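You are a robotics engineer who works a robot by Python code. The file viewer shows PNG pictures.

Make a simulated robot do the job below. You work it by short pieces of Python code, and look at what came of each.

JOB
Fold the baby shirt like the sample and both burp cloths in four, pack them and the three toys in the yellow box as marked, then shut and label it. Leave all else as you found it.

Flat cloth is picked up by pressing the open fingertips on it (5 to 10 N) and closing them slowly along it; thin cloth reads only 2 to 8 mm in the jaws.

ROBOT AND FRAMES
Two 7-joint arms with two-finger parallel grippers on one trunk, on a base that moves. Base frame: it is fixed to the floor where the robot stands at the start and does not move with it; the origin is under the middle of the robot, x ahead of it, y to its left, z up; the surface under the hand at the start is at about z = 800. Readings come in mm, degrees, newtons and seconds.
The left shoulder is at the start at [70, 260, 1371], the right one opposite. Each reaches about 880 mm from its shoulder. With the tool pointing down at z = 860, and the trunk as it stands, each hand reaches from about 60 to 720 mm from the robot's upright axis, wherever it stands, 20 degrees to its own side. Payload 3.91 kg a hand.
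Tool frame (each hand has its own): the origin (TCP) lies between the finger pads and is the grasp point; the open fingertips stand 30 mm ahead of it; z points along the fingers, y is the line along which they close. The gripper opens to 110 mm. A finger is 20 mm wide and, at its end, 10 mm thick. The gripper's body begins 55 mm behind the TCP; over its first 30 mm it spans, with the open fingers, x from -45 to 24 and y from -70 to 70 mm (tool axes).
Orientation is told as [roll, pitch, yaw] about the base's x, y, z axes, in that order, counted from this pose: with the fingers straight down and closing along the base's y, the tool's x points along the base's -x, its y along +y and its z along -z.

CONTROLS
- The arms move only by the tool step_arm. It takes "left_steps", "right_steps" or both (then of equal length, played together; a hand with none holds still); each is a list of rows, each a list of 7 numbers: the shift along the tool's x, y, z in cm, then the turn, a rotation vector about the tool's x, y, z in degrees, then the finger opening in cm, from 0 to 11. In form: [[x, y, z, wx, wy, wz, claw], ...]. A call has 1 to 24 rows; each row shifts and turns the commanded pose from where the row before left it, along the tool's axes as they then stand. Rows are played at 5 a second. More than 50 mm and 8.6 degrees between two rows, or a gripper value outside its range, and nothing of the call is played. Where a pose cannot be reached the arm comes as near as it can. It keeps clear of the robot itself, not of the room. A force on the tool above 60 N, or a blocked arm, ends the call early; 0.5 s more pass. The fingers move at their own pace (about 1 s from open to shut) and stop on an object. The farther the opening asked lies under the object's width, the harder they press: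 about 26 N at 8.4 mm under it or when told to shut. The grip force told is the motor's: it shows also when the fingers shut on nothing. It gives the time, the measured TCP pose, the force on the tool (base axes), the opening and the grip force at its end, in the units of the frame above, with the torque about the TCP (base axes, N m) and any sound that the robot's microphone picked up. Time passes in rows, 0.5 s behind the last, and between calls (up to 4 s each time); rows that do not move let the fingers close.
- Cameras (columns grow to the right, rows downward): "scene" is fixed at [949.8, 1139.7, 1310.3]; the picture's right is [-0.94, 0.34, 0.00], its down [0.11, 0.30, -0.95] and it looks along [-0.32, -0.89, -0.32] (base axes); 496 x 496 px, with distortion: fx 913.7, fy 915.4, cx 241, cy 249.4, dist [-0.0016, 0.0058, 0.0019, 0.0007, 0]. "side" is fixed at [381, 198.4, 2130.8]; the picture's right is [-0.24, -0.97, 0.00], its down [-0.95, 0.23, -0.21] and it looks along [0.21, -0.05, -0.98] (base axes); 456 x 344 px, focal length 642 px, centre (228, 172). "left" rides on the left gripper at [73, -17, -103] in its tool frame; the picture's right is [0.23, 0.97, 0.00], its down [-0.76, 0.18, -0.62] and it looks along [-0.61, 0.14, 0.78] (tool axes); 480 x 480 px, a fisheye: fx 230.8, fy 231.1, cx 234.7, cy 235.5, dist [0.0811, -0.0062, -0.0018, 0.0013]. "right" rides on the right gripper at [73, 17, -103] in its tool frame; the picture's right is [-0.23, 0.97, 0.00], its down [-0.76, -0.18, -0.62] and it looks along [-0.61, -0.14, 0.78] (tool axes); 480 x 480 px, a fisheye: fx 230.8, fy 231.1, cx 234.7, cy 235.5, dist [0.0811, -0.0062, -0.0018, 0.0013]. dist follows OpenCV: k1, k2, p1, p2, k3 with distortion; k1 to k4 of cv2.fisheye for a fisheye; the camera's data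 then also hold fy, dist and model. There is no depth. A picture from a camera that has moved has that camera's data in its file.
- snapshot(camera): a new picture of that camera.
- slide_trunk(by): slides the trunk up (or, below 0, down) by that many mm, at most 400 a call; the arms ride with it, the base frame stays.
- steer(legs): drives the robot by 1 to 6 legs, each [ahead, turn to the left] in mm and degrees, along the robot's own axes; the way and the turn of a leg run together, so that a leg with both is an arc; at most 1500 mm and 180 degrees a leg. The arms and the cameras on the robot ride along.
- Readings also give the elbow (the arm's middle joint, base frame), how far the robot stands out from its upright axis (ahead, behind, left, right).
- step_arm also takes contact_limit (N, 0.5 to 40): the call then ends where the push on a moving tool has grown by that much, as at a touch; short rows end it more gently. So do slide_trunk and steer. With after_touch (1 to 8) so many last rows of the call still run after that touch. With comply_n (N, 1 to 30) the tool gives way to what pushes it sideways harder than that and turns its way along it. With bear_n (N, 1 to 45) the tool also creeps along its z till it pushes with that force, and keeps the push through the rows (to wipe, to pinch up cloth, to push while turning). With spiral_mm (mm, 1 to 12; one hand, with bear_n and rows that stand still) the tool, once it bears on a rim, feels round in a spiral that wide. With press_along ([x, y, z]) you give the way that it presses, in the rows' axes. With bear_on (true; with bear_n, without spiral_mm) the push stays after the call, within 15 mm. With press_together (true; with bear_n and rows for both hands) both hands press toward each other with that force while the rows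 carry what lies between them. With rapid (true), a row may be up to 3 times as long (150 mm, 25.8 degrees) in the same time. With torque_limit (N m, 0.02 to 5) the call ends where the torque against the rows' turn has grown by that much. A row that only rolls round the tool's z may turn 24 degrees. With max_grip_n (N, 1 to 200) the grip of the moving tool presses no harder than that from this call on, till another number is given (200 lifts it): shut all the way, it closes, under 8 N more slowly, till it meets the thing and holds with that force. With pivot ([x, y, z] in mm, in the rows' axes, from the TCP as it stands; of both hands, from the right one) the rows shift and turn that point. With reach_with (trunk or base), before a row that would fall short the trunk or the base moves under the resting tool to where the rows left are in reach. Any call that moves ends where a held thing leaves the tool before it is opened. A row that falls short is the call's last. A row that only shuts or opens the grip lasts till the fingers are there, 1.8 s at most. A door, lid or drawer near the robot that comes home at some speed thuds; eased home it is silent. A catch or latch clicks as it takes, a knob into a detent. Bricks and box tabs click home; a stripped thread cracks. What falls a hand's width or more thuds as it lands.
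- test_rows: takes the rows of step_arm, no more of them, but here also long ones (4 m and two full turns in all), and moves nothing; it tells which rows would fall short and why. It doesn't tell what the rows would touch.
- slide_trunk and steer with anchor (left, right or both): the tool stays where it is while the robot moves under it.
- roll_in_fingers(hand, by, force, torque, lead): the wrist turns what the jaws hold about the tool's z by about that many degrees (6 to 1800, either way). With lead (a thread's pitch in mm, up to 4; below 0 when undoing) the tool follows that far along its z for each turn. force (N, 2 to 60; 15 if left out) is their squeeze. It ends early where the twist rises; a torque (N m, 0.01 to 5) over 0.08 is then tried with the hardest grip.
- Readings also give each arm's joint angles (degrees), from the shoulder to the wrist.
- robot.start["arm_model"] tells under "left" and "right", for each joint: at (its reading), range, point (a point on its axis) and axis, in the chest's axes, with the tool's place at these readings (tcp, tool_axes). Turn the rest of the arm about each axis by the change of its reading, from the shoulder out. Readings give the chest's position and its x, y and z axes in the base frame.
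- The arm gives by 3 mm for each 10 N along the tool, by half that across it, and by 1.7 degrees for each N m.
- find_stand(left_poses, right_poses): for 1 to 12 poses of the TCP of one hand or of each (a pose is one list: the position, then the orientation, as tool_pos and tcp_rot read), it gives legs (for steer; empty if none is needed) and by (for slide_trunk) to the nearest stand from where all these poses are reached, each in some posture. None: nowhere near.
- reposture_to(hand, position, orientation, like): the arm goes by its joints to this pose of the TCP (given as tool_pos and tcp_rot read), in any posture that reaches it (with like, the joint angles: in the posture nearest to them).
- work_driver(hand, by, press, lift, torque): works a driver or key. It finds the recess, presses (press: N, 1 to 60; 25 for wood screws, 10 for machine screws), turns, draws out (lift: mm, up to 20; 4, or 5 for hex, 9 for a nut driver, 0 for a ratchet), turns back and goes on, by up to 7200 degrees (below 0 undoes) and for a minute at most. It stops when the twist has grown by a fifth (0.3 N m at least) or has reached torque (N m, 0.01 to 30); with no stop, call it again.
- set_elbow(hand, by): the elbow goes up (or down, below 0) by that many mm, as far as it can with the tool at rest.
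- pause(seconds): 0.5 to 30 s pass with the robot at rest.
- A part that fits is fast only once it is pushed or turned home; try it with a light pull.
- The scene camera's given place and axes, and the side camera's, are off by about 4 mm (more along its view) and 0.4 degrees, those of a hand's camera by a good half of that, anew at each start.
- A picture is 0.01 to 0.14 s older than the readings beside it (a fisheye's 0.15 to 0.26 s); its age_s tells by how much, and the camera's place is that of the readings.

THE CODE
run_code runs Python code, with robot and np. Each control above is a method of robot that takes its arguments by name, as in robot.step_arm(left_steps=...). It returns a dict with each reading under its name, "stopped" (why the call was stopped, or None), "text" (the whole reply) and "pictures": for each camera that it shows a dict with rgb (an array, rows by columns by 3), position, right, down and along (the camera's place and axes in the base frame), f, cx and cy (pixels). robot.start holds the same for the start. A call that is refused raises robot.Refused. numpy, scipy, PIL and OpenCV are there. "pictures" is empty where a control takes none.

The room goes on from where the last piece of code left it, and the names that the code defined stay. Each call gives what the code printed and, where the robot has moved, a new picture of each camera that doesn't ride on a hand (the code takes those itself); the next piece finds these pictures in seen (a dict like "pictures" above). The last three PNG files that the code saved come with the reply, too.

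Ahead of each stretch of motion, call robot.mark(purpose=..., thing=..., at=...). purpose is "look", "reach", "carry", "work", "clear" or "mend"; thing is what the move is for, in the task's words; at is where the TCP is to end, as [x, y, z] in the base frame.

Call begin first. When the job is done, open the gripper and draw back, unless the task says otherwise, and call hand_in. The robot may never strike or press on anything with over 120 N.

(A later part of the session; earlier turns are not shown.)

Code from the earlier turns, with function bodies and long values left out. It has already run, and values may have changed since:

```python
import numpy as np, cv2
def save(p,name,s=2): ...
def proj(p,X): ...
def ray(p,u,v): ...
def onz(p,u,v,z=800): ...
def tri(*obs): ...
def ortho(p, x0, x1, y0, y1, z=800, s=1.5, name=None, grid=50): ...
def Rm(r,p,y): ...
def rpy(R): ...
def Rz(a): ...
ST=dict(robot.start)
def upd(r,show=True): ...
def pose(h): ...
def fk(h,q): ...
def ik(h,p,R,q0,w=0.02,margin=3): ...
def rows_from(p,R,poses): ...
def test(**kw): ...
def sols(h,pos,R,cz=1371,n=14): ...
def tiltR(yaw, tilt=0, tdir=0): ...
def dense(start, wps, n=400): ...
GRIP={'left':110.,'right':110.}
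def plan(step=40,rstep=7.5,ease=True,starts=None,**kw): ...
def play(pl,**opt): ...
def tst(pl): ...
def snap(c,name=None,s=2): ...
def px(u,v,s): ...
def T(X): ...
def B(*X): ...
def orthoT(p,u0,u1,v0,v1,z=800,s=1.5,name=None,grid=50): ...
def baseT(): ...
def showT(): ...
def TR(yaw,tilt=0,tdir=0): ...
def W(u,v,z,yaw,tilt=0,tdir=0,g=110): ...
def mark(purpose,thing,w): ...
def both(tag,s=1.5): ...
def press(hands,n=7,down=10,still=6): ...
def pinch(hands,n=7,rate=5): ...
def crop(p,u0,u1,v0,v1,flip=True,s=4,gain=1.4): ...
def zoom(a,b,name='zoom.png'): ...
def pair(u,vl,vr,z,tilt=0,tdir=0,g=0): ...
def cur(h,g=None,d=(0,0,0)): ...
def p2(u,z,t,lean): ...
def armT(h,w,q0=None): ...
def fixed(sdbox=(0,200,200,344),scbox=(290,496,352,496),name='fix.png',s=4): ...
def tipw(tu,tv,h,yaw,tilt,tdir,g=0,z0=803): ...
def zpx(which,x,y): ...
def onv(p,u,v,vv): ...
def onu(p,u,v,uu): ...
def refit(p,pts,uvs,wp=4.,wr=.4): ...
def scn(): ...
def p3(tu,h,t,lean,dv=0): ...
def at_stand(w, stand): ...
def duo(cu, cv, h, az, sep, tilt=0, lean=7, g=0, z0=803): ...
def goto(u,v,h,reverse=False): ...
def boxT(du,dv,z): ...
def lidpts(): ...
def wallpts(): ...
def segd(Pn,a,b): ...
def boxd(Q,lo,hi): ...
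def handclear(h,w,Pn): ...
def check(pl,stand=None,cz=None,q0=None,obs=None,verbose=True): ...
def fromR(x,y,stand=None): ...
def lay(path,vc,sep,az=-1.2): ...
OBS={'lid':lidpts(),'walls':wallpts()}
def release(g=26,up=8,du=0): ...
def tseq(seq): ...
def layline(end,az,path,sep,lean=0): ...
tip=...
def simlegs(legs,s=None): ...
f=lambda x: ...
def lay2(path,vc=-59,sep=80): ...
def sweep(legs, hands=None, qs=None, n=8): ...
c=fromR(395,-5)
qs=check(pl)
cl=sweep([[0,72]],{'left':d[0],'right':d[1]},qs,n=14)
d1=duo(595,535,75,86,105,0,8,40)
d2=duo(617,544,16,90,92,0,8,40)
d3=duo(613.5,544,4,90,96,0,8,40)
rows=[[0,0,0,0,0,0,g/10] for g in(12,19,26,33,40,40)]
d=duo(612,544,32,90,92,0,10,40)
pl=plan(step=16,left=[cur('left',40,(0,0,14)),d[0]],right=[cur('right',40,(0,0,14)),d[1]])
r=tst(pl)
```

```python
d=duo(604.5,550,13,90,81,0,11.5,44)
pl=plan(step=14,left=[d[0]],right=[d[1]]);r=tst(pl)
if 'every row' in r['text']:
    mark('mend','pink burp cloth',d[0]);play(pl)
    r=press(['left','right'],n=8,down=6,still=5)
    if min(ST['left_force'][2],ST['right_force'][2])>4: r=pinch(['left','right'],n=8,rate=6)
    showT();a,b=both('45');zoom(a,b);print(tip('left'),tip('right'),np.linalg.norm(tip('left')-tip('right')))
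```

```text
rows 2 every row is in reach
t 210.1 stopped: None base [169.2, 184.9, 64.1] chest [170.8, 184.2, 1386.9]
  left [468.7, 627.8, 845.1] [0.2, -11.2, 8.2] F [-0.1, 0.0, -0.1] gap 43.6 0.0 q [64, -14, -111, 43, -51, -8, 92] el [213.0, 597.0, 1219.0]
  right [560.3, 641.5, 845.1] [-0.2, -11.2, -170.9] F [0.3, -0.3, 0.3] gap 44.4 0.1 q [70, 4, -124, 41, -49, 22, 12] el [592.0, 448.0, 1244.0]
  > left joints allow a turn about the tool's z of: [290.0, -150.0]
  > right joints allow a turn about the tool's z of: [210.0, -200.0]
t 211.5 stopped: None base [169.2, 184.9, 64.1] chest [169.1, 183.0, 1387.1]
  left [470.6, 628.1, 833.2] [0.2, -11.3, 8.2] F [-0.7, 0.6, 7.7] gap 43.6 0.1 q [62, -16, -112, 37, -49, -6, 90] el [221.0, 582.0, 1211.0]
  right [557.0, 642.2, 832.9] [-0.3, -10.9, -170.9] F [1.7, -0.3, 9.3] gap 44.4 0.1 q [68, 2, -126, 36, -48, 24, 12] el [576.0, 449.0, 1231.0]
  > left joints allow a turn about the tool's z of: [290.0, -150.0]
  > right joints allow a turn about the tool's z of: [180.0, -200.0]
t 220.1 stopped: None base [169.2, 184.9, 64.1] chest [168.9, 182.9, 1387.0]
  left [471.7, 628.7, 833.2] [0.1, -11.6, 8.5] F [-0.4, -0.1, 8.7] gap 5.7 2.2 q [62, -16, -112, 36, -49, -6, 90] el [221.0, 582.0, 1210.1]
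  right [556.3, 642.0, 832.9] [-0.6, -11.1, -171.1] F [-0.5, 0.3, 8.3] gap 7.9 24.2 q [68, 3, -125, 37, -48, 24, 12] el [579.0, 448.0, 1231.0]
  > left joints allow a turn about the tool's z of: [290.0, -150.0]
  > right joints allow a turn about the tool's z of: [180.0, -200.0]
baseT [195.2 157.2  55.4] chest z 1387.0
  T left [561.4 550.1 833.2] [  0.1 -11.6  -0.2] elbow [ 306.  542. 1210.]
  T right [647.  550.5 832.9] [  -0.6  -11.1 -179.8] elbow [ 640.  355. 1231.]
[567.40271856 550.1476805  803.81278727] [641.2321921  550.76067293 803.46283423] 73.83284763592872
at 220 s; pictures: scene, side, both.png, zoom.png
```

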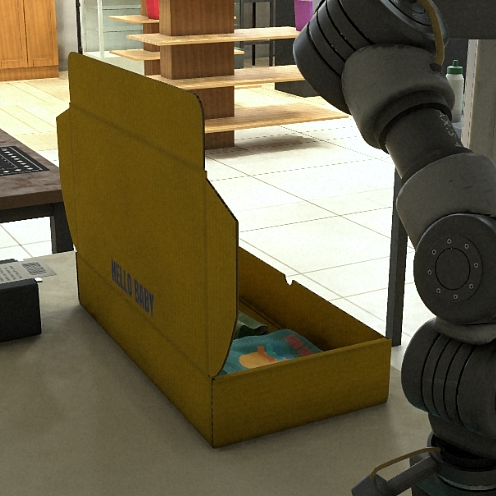

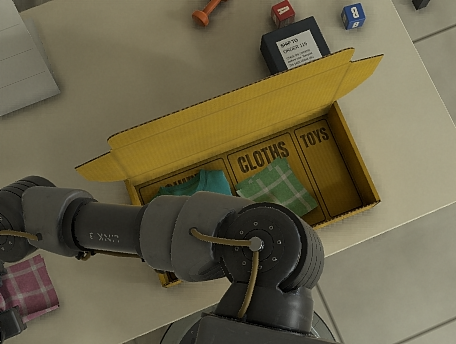

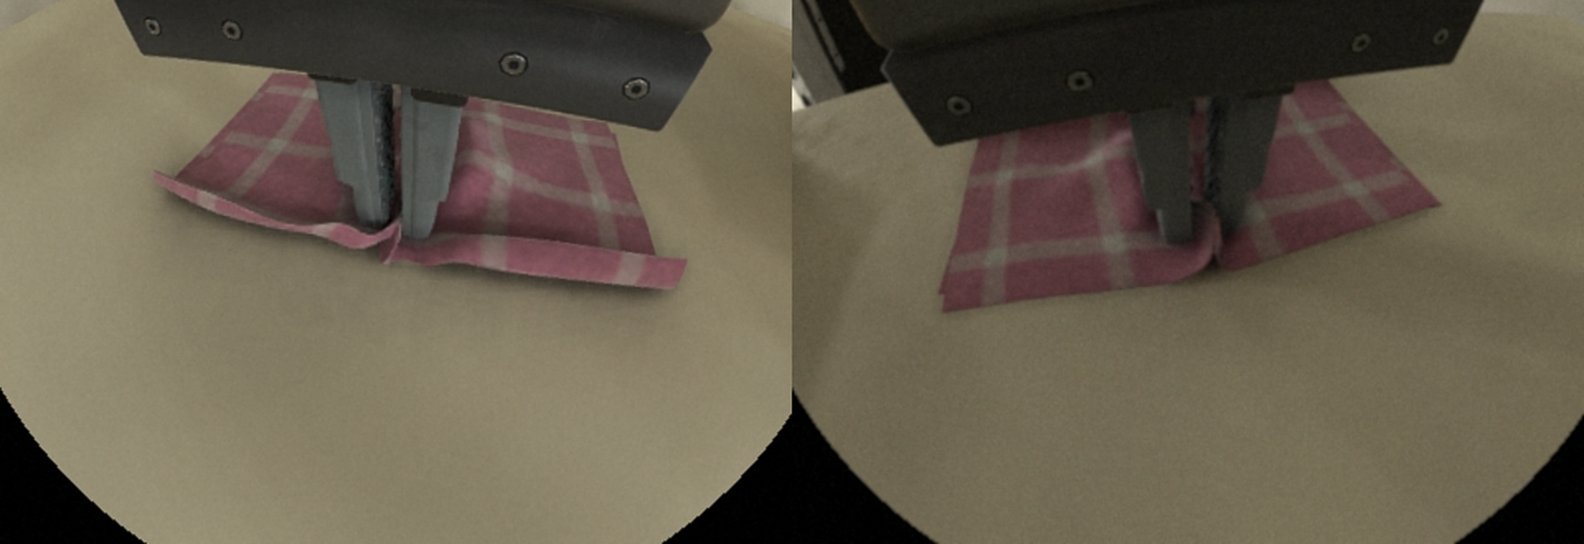

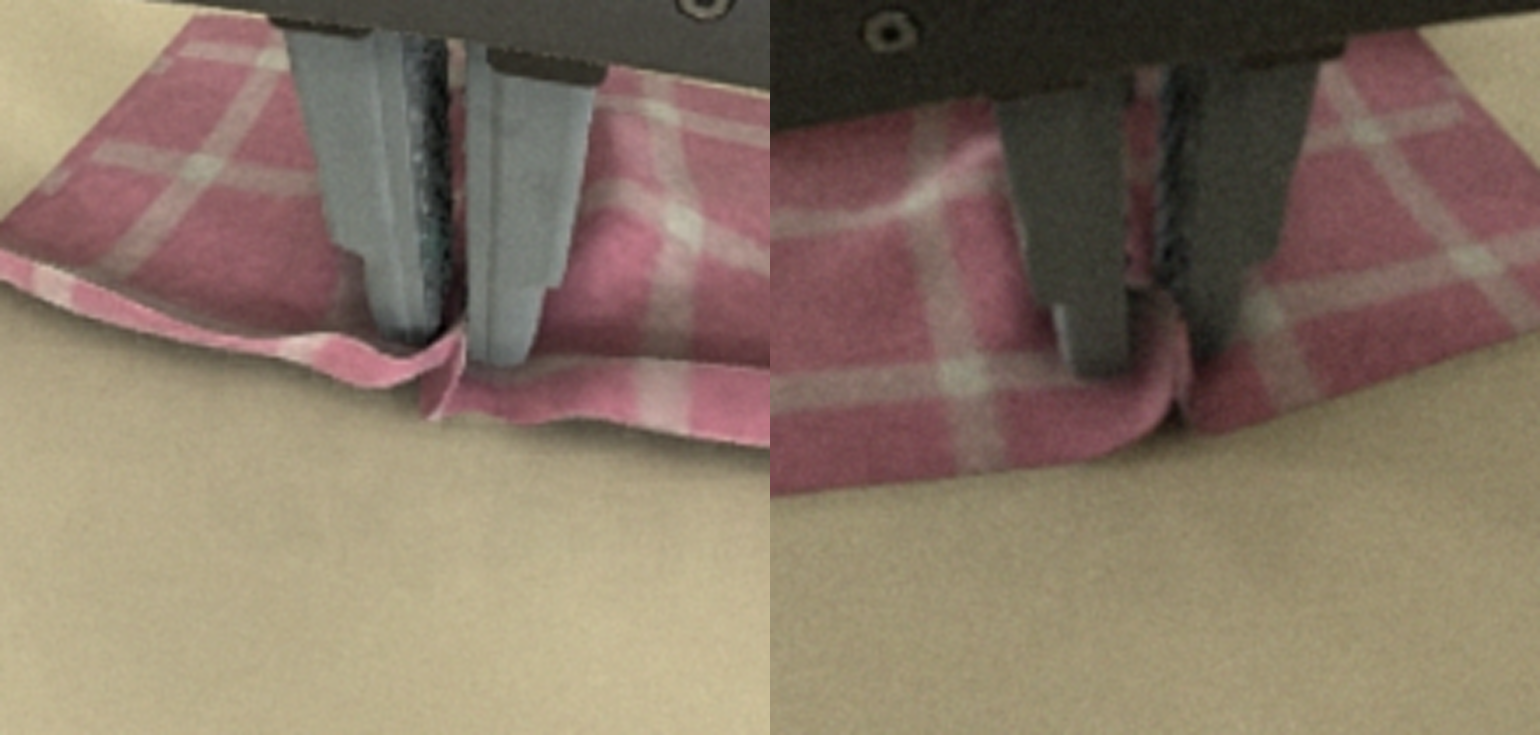

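```python
LEAN=11.4;SP=73
pre={h:[cur(h,0,(0,0,2.5)),cur(h,0,(0,0,5)),cur(h,0,(0,0,9)),cur(h,0,(0,0,15))] for h in GRIP}
c=fromR(415,-20);hd=baseT()[2]
seq=[duo(604,550,85,90,SP,0,LEAN),duo(575,540,160,84,SP,3,LEAN),duo(c[0],c[1],232,hd+15,SP,12,LEAN)]
pl=plan(step=22,rstep=5,starts={h:pre[h][-1] for h in pre},left=[d[0] for d in seq],right=[d[1] for d in seq])
for h in pl: pl[h]=pre[h]+pl[h]
r=tst(pl);qs=check(pl);cl=sweep([[0,-73]],{'left':seq[-1][0],'right':seq[-1][1]},qs,n=14)
if 'every row' in r['text']:
    mark('work','pink burp cloth',seq[-1][0]);play(pl);showT();a,b=both('46');zoom(a,b)
```

```text
rows 20 every row is in reach
left err 0 {'lid': (252, 'body', 7), 'walls': (258, 'body', 0)} q [87, 4, -102, 123, -81, -25, 132] elbow [ 241.  671. 1364.]
right err 0 {'lid': (102, 'elbow', 3), 'walls': (264, 'body', 0)} q [90, 18, -105, 123, -65, -20, 85] elbow [ 731.  321. 1376.]
sweep {'left': (78, 'lid', 'body', [195.0, 157.0, -7.0]), 'right': (38, 'lid', 'body', [195.0, 157.0, 8.0])}
t 224.6 stopped: None base [169.1, 184.9, 64.1] chest [170.3, 184.4, 1386.2]
  left [325.8, 552.2, 1061.3] [12.0, -10.8, -13.2] F [0.2, 0.4, 0.3] gap 2.0 25.9 q [94, 2, -111, 123, -70, -24, 133] el [149.0, 694.0, 1402.0]
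  right [410.5, 536.0, 1061.0] [-11.8, -11.5, 171.7] F [-0.1, -0.6, 0.6] gap 2.2 8.7 q [88, 18, -104, 122, -66, -20, 83] el [677.0, 424.0, 1367.0]
  > left joints allow a turn about the tool's z of: [310.0, -40.0]
  > right joints allow a turn about the tool's z of: [90.0, -260.0]
baseT [195.1 157.2  55.4] chest z 1386.2
  T left [ 405.6  496.6 1061.3] [ 12.  -10.8 -21.9] elbow [ 252.  663. 1402.]
  T right [ 486.9  467.7 1061. ] [-11.8 -11.5 163. ] elbow [ 733.  317. 1367.]
at 225 s; pictures: scene, side, both.png, zoom.png
```

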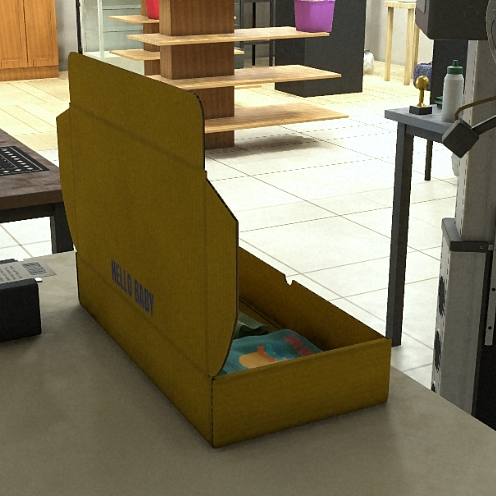

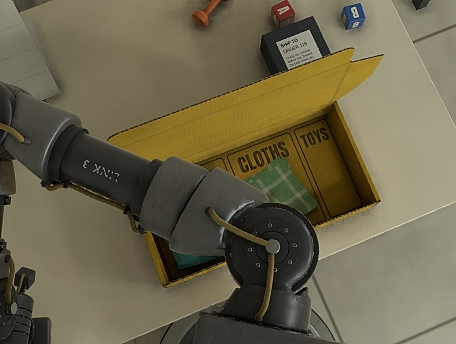

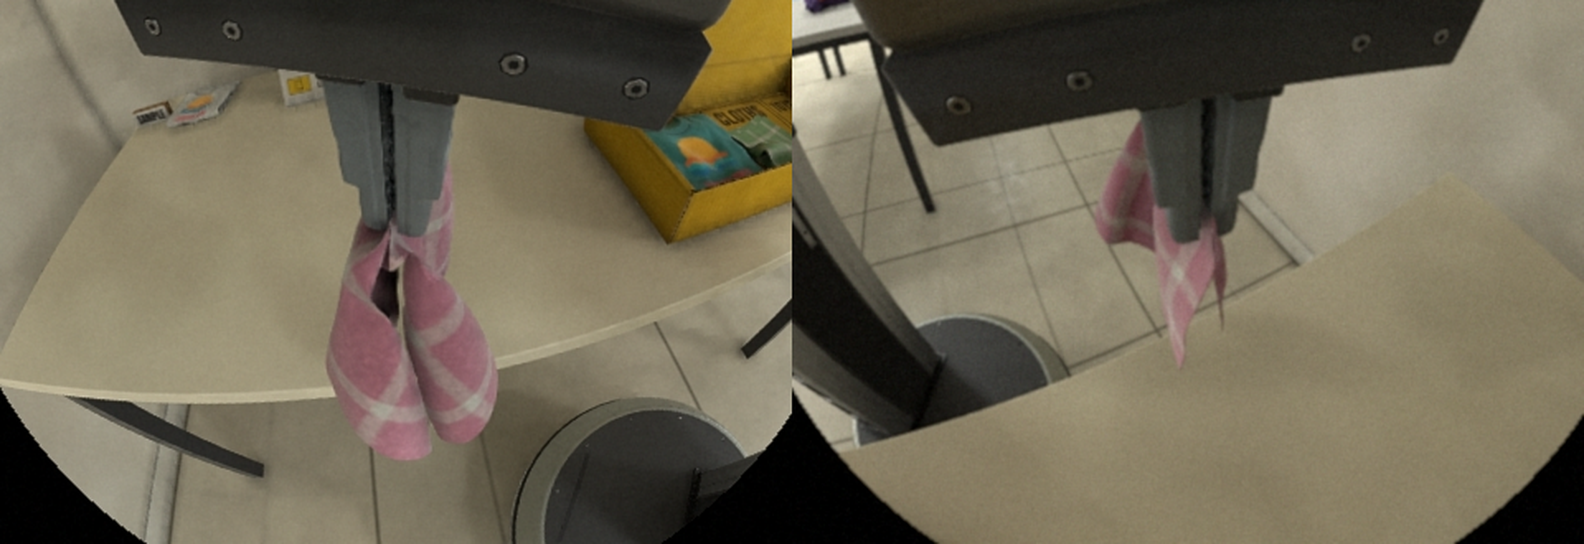

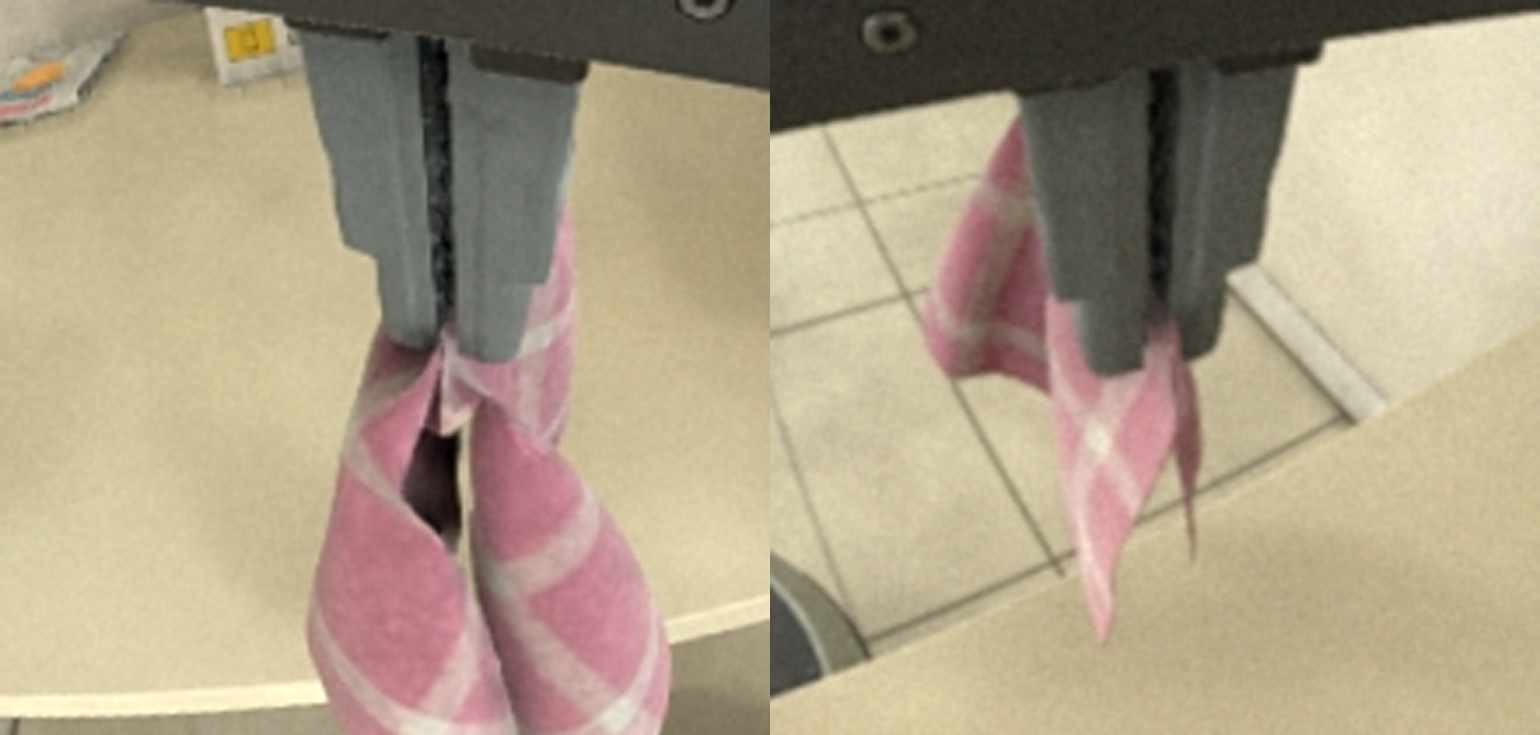

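```python
save(np.hstack([crop(a,150,330,30,270,s=4.2),crop(b,140,320,30,270,s=4.2)]),'zoom.png',1)
print(tip('left'),tip('right'),T(a['position']),T(b['position']))
```

```text
[ 413.00578698  500.3018795  1032.47534247] [ 483.04738294  475.318705   1032.2235099 ] [ 307.94323957  494.51014267 1143.4       ] [ 563.72200319  405.49663762 1142.1       ]
at 225 s; pictures: zoom.png
```

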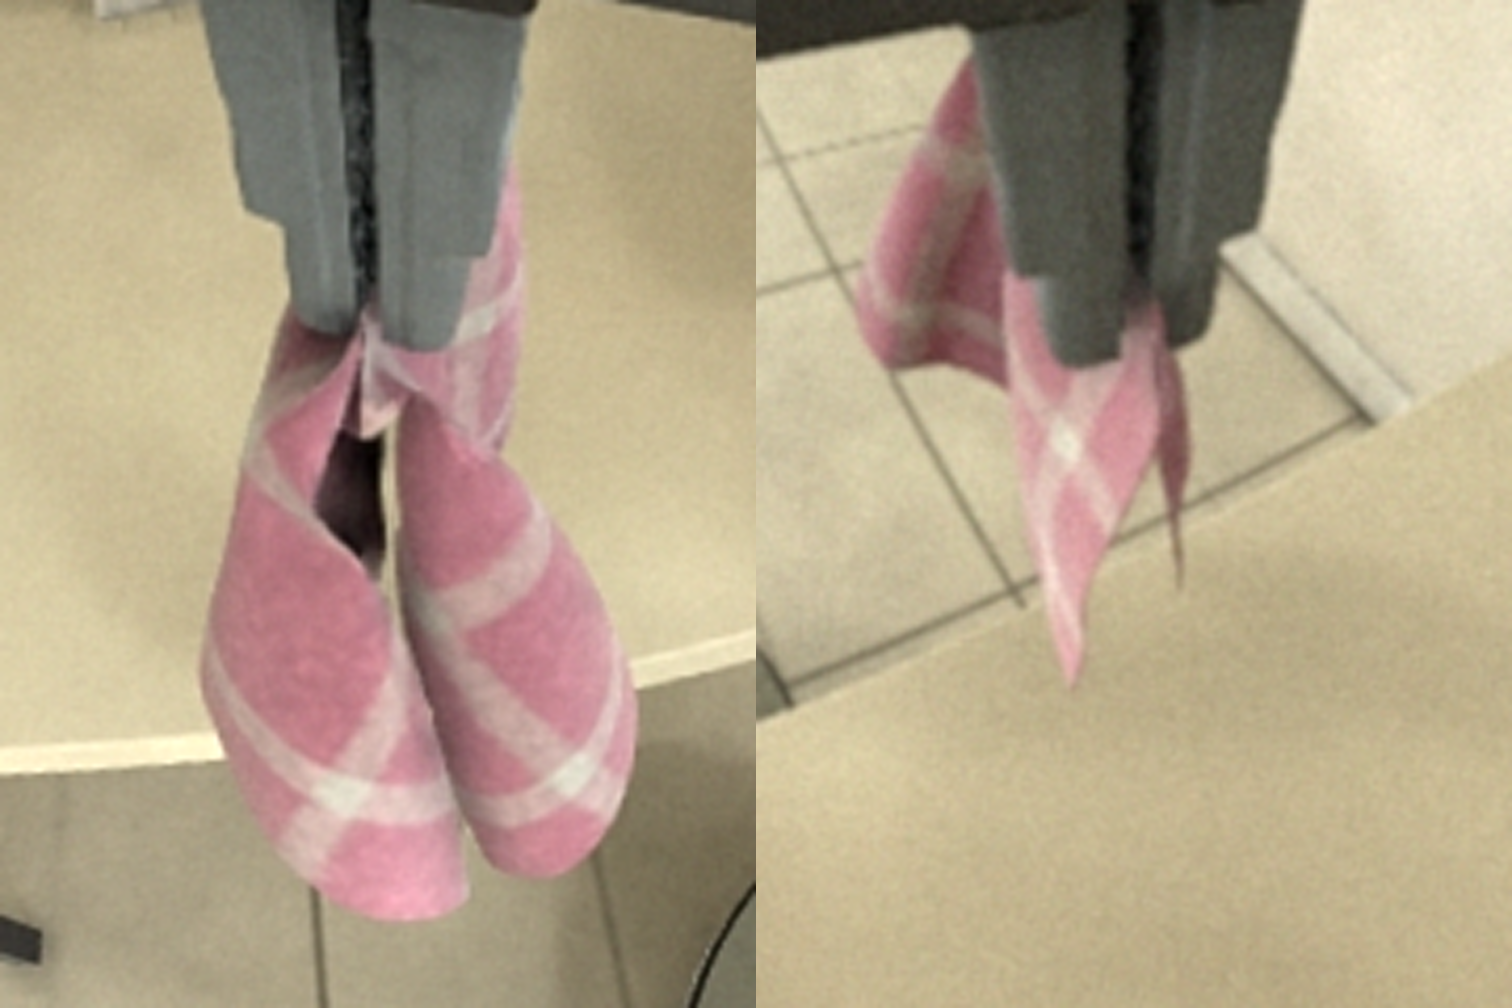

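```python
b0=baseT()
for fwd in(0,90,140):
  S=tuple(simlegs([[fwd,0]]))
  for vv in(500,540):
    sq=[duo(u,vv-(u-530)*np.tan(np.radians(5)),h,85,SP,0,LEAN) for u,h in[(530,180),(600,135),(680,70),(738,15)]]
    print(fwd,vv,np.round(S),end=' ');tseq([(d,S) for d in sq]);_=check(plan(starts={'left':sq[0][0],'right':sq[0][1]},left=[d[0] for d in sq[1:]],right=[d[1] for d in sq[1:]]),stand=S)
```

```text
0 500 [195. 157.  55.] left hand would fall short: row 3, 4 (row 3: the arm would meet the robot's body; short by 29.0 mm and 0.0 degrees; no clear posture reaches the last pose from here; with reach_with the robot looks for a place from which the rows are in reach)
left err 75 {'lid': (141, 'body', 7), 'walls': (202, 'body', 7)} q [44, -21, -54, 35, -38, -50, 32] elbow [ 295.  480. 1151.]
right err 0 {'lid': (52, 'elbow', 7), 'walls': (199, 'body', 7)} q [71, 16, -129, 37, -45, 31, 7] elbow [ 712.  303. 1247.]
0 540 [195. 157.  55.] left hand would fall short: row 3, 4 (row 3: joint 2 at its end (1 is at the shoulder); short by 27.0 mm and 0.0 degrees; no clear posture reaches the last pose from here; with reach_with the robot looks for a place from which the rows are in reach)
left err 74 {'lid': (181, 'body', 7), 'walls': (242, 'body', 7)} q [46, -21, -48, 30, -35, -51, 23] elbow [ 298.  488. 1159.]
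right err 2 {'lid': (76, 'elbow', 7), 'walls': (238, 'body', 7)} q [67, 5, -145, 16, -36, 50, 16] elbow [ 654.  335. 1213.]
90 500 [246. 231.  55.] left hand would fall short: row 4 (row 4: the arm would meet the robot's body; short by 79.0 mm and 0.0 degrees; no clear posture reaches the last pose from here; with reach_with the robot looks for a place from which the rows are in reach)
left err 41 {'lid': (141, 'body', 7), 'walls': (202, 'body', 7)} q [38, -21, -60, 44, -42, -56, 43] elbow [ 332.  531. 1127.]
right err 0 {'lid': (81, 'upper', 7), 'walls': (199, 'body', 7)} q [71, 32, -118, 72, -47, 7, 12] elbow [ 825.  296. 1265.]
90 540 [246. 231.  55.] left hand would fall short: row 4 (row 4: the arm would meet the robot's body; short by 64.0 mm and 0.0 degrees; no clear posture reaches the last pose from here; with reach_with the robot looks for a place from which the rows are in reach)
left err 36 {'lid': (181, 'body', 7), 'walls': (242, 'body', 7)} q [41, -21, -55, 39, -41, -55, 36] elbow [ 338.  542. 1137.]
right err 0 {'lid': (90, 'upper', 7), 'walls': (238, 'body', 7)} q [72, 26, -120, 63, -47, 13, 12] elbow [ 803.  333. 1262.]
140 500 [275. 272.  55.] left hand would fall short: row 4 (row 4: the arm would meet the robot's body; short by 70.0 mm and 0.0 degrees; no clear posture reaches the last pose from here; it does with the tool turned by [2.0, -30.0, 0.0] degrees about the base axes; with reach_with the robot looks for a place from which the rows are in reach)
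left err 27 {'lid': (141, 'body', 7), 'walls': (202, 'body', 7)} q [34, -21, -61, 50, -43, -62, 45] elbow [ 348.  553. 1108.]
right err 0 {'lid': (93, 'upper', 7), 'walls': (199, 'body', 7)} q [70, 38, -117, 84, -46, -1, 15] elbow [ 868.  301. 1264.]
140 540 [275. 272.  55.] left hand would fall short: row 4 (row 4: the arm would meet the robot's body; short by 49.0 mm and 0.0 degrees; no clear posture reaches the last pose from here; it does with the tool turned by [22.0, -20.0, 4.0] degrees about the base axes; with reach_with the robot looks for a place from which the rows are in reach)
left err 19 {'lid': (181, 'body', 7), 'walls': (242, 'body', 7)} q [37, -21, -58, 45, -44, -59, 42] elbow [ 357.  568. 1122.]
right err 0 {'lid': (101, 'upper', 7), 'walls': (238, 'body', 7)} q [71, 32, -117, 77, -47, 3, 16] elbow [ 853.  337. 1263.]
at 227 s; pictures: scene, side
```

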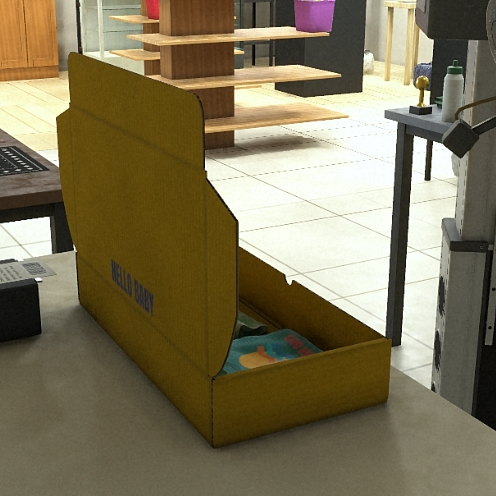

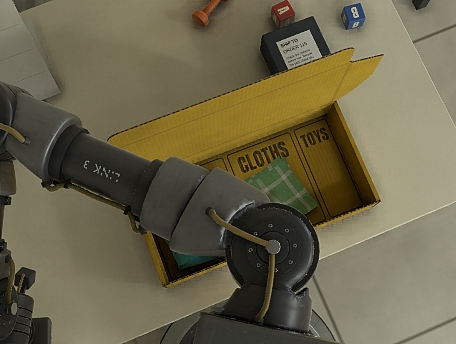

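```python
print(sweep([[110,0]]))
mark('mend','pink burp cloth',B(548,560,1061))
upd(robot.steer(legs=[[110,0]]),False);showT()
wr=tipw(535,575,272,172,0,0,0);wl=W(400,700,1010,-40,25,-40,40)
pl=plan(step=22,rstep=5,starts={'left':cur('left',24),'right':cur('right')},left=[cur('left',30,(-25,15,22)),wl],right=[cur('right',0,(0,2,15)),wr])
pl['left']=[cur('left',24),cur('left',24)]+pl['left'];pl['right']=[cur('right')]*2+pl['right']
r=tst(pl)
if 'every row' in r['text']:
    play(pl);showT();a,b=both('47')
```

```text
sweep {'left': (313, 'walls', 'fing', [203.0, 169.0, 55.0]), 'right': (161, 'lid', 'upper', [203.0, 169.0, 55.0])}
161
baseT [260.2 245.2  55.1] chest z 1386.4
  T left [ 470.3  589.7 1059.5] [ 11.7 -10.7 -21.8] elbow [ 315.  754. 1402.]
  T right [ 551.9  561.4 1059.4] [-11.5 -11.6 163. ] elbow [ 797.  407. 1367.]
rows 12 every row is in reach
t 231.9 stopped: None base [220.0, 281.3, 63.8] chest [218.3, 282.3, 1385.5]
  left [287.7, 749.1, 1012.0] [0.3, -24.8, -31.5] F [0.0, 0.1, -0.1] gap 40.0 0.0 q [84, 36, -110, 111, -46, -3, 65] el [-25.0, 834.0, 1340.0]
  right [439.7, 645.2, 1107.1] [-0.5, 0.2, -179.4] F [0.0, -0.5, 0.2] gap 2.2 9.1 q [101, 5, -108, 112, -70, 4, 80] el [647.0, 567.0, 1450.0]
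  > left joints allow a turn about the tool's z of: [240.0, -110.0]
  > right joints allow a turn about the tool's z of: [90.0, -260.0]
baseT [260.  244.8  55.1] chest z 1385.5
  T left [ 397.7  697.  1012. ] [  0.3 -24.8 -40.2] elbow [ 101.  828. 1340.]
  T right [ 532.2  571.3 1107.1] [ -0.5   0.2 171.9] elbow [ 725.  463. 1450.]
at 232 s; pictures: scene, side, both.png
```

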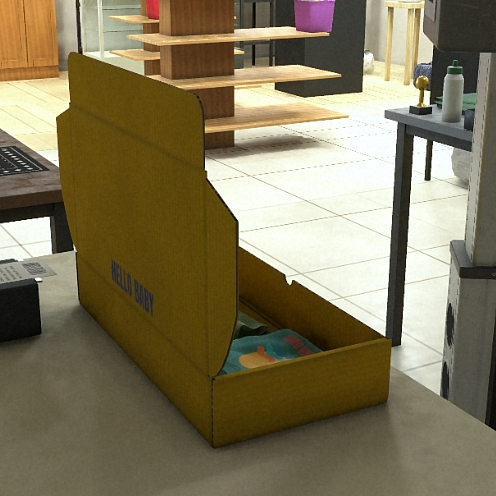

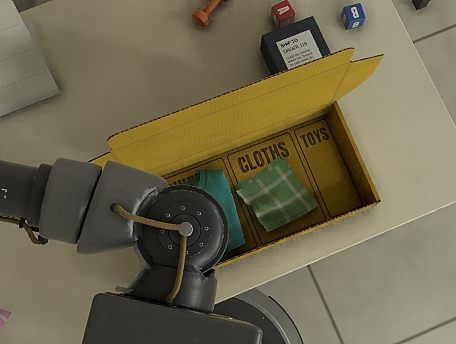

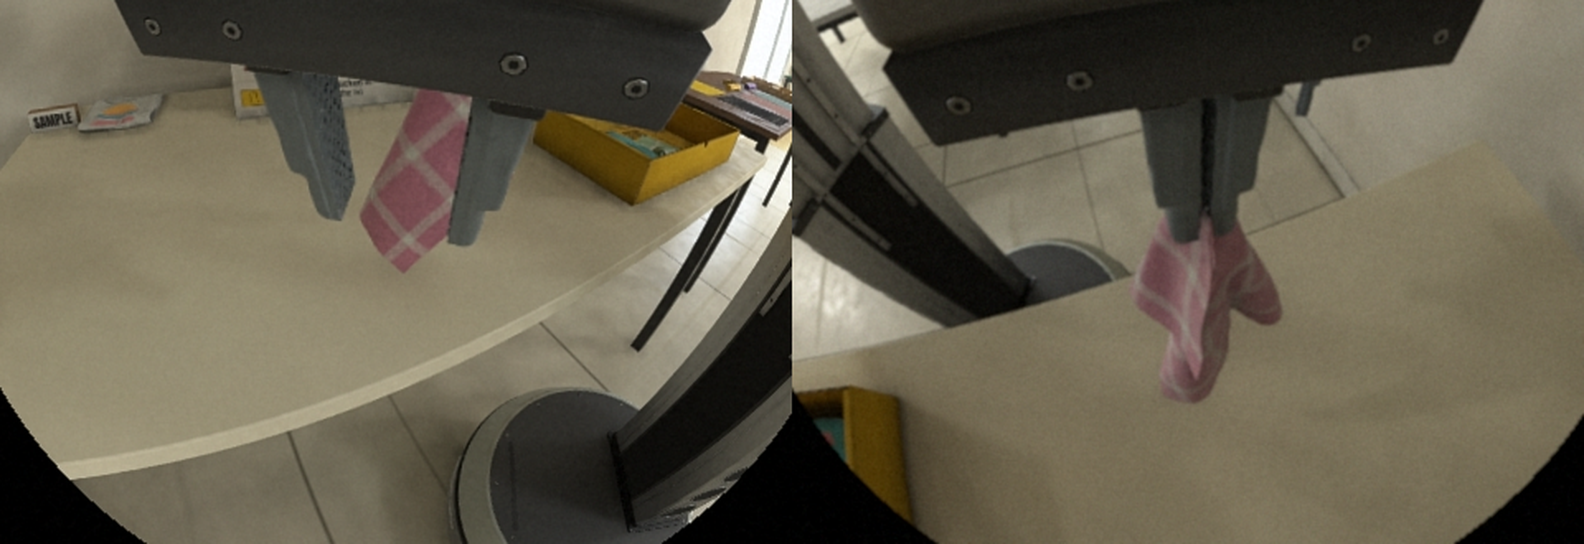

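```python
seq=[tipw(515,578,255,172,0,0,0),tipw(590,570,215,172,0,0,0),tipw(700,558,120,172,0,0,0),tipw(790,548,22,172,0,0,0)]
pl=plan(step=22,right=seq);r=tst(pl);_=check(pl)
if 'every row' in r['text']:
    mark('mend','pink burp cloth',seq[-1]);play(pl);showT();a,b=both('48')
    _=orthoT(a,430,830,420,720,804,2.4,'o1.png',25)
```

```text
rows 20 every row is in reach
right err 0 {'lid': (121, 'upper', 19), 'walls': (269, 'body', 19)} q [77, 20, -129, 68, -45, 3, 27] elbow [ 802.  378. 1284.]
t 238.5 stopped: None base [220.0, 281.3, 63.8] chest [218.1, 282.6, 1387.0]
  left [287.7, 749.2, 1012.0] [0.3, -24.8, -31.4] F [-0.2, 0.0, -0.2] gap 40.0 0.0 q [84, 36, -110, 111, -46, -3, 64] el [-25.1, 834.0, 1341.0]
  right [698.0, 660.4, 854.6] [0.2, -0.1, -179.4] F [-0.1, -0.3, 0.1] gap 2.2 8.7 q [75, 22, -124, 68, -48, 1, 24] el [738.0, 489.0, 1276.0]
  > right joints allow a turn about the tool's z of: [360.0, -210.0]
baseT [260.  244.8  55.1] chest z 1387.0
  T left [ 397.7  697.1 1012. ] [  0.3 -24.8 -40.1] elbow [ 101.  828. 1341.]
  T right [789.9 547.2 854.6] [ 2.000e-01 -1.000e-01  1.719e+02] elbow [ 803.  372. 1276.]
at 238 s; pictures: scene, side, both.png, o1.png
```

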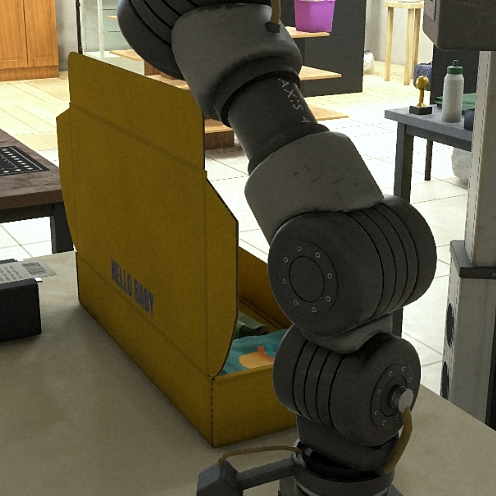

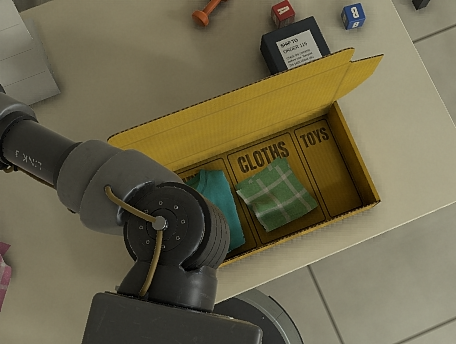

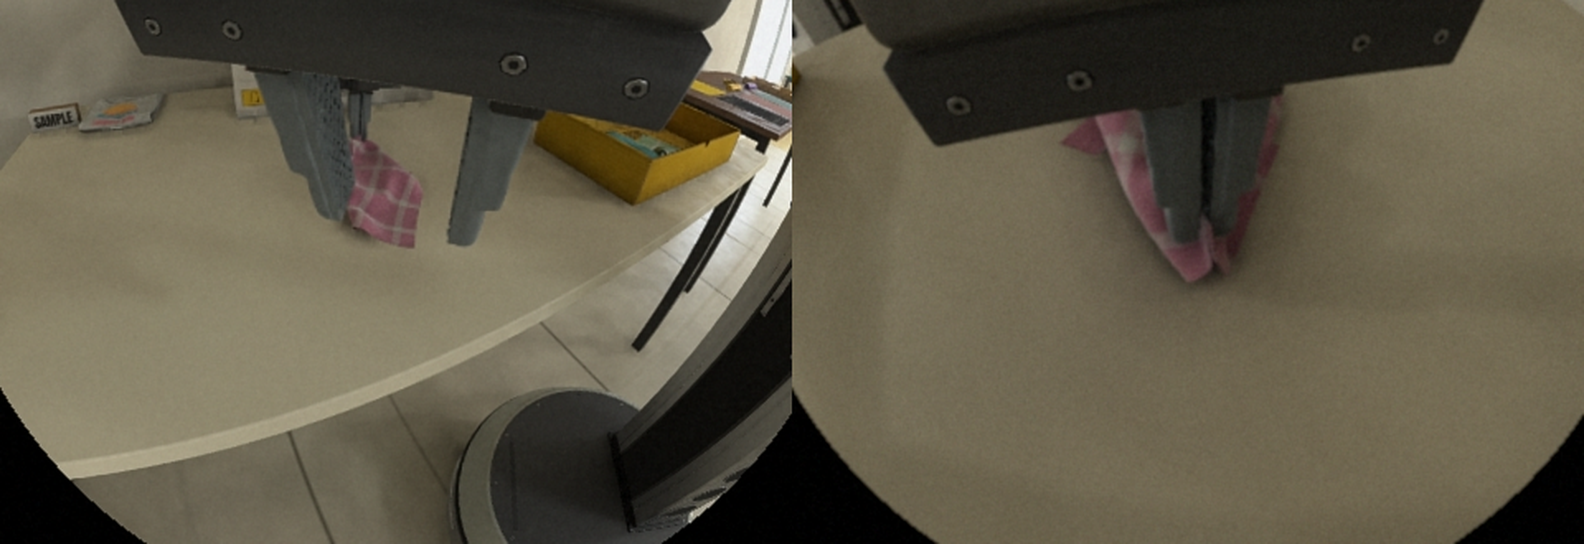

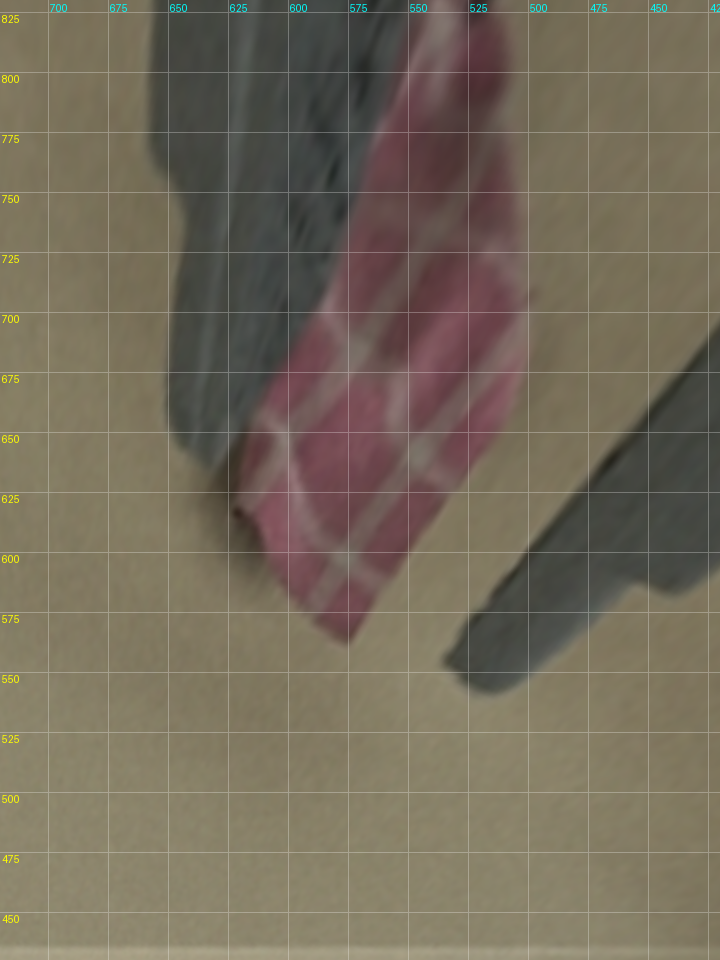

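```python
w=W(590,600,925,-25,8,-20,40)
pl=plan(step=30,left=[w]);r=tst(pl)
if 'every row' in r['text']:
    mark('mend','pink burp cloth',w);play(pl);a,b=both('49')
    _=orthoT(a,520,820,460,700,806,3.4,'o1.png',25)
```

```text
rows 9 every row is in reach
t 240.8 stopped: None base [220.0, 281.3, 63.8] chest [218.3, 282.4, 1386.4]
  left [492.2, 681.8, 925.4] [0.7, -8.1, -16.3] F [-0.1, 0.2, -0.2] gap 40.0 0.1 q [76, -9, -112, 71, -59, -8, 89] el [248.0, 741.0, 1284.0]
  right [698.3, 660.4, 854.5] [0.1, 0.0, -179.4] F [0.2, -0.3, 0.2] gap 2.2 8.5 q [75, 22, -124, 68, -48, 1, 24] el [739.0, 489.0, 1276.0]
  > left joints allow a turn about the tool's z of: [280.0, -100.0]
at 241 s; pictures: scene, side, both.png, o1.png
```

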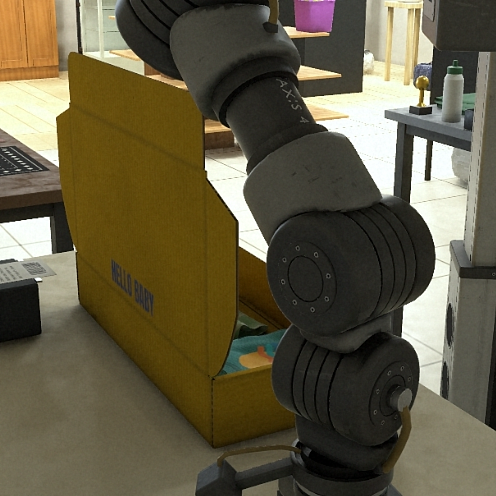

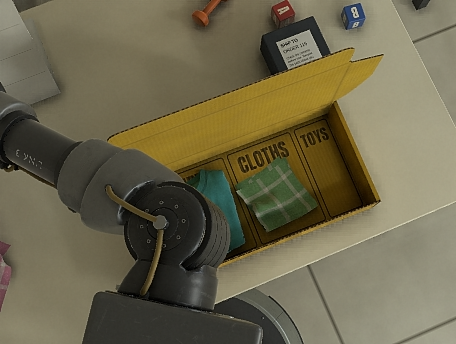

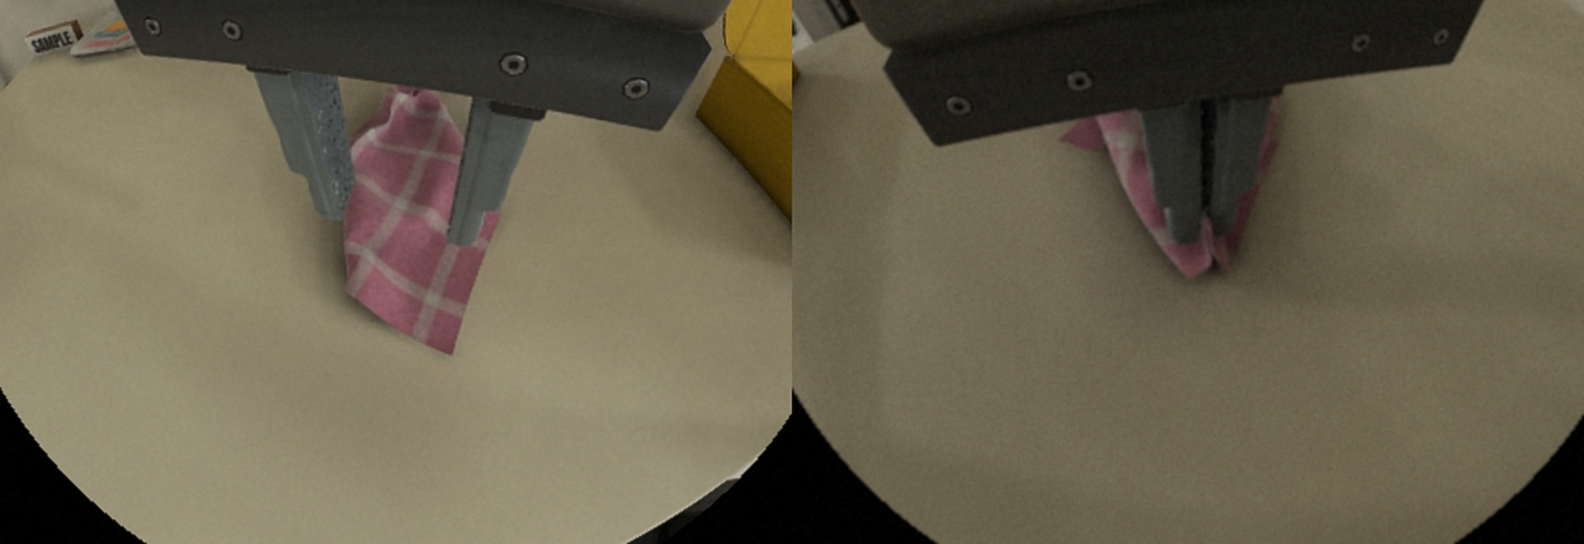

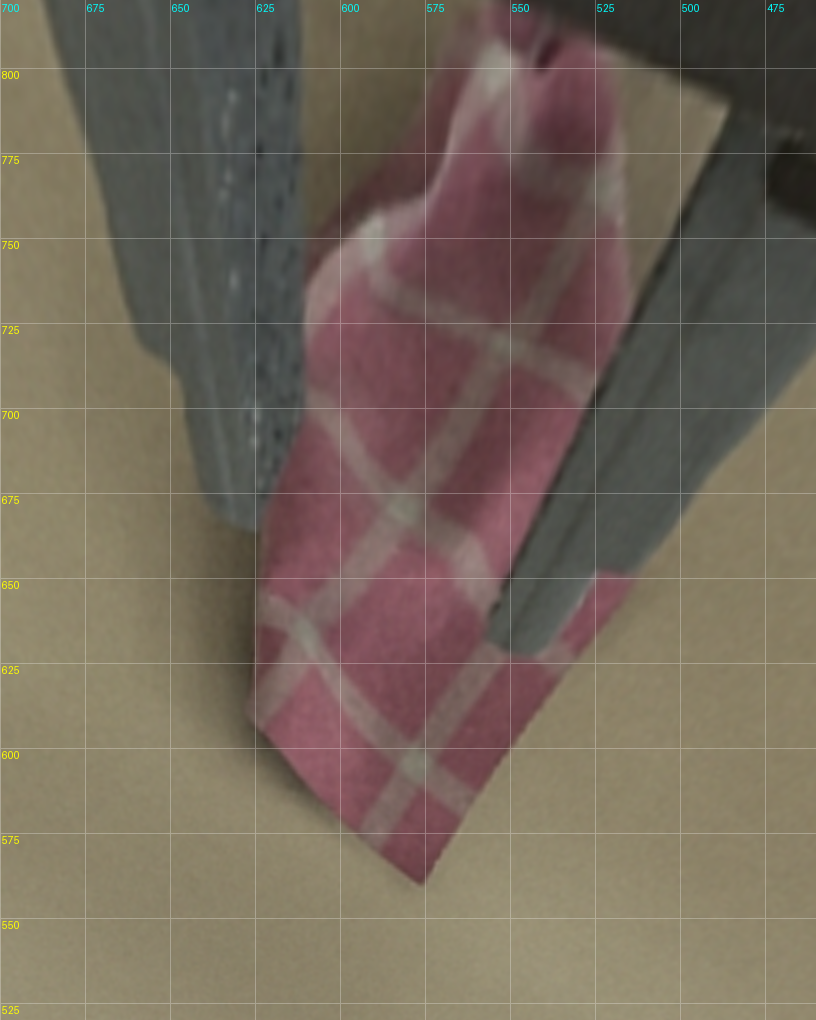

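```python
import inspect
showT()
print(baseT())
```

```text
baseT [260.  244.8  55.1] chest z 1386.4
  T left [589.7 599.5 925.4] [  0.7  -8.1 -25. ] elbow [ 357.  695. 1284.]
  T right [790.2 547.2 854.5] [1.000e-01 0.000e+00 1.719e+02] elbow [ 804.  372. 1276.]
[260.01832383 244.7859499   55.1       ]
at 241 s; pictures: none, as the robot has not moved
```

```python
a,b=both('k0')
sd=snap('side');sc=snap('scene')
save(np.hstack([np.pad(sd['rgb'],((0,152),(0,0),(0,0))),sc['rgb']]),'fix.png',1.7)
orthoT(a,430,900,380,800,803,2.2,'o1.png',50)
```

```text
at 241 s; pictures: both.png, fix.png, o1.png
```

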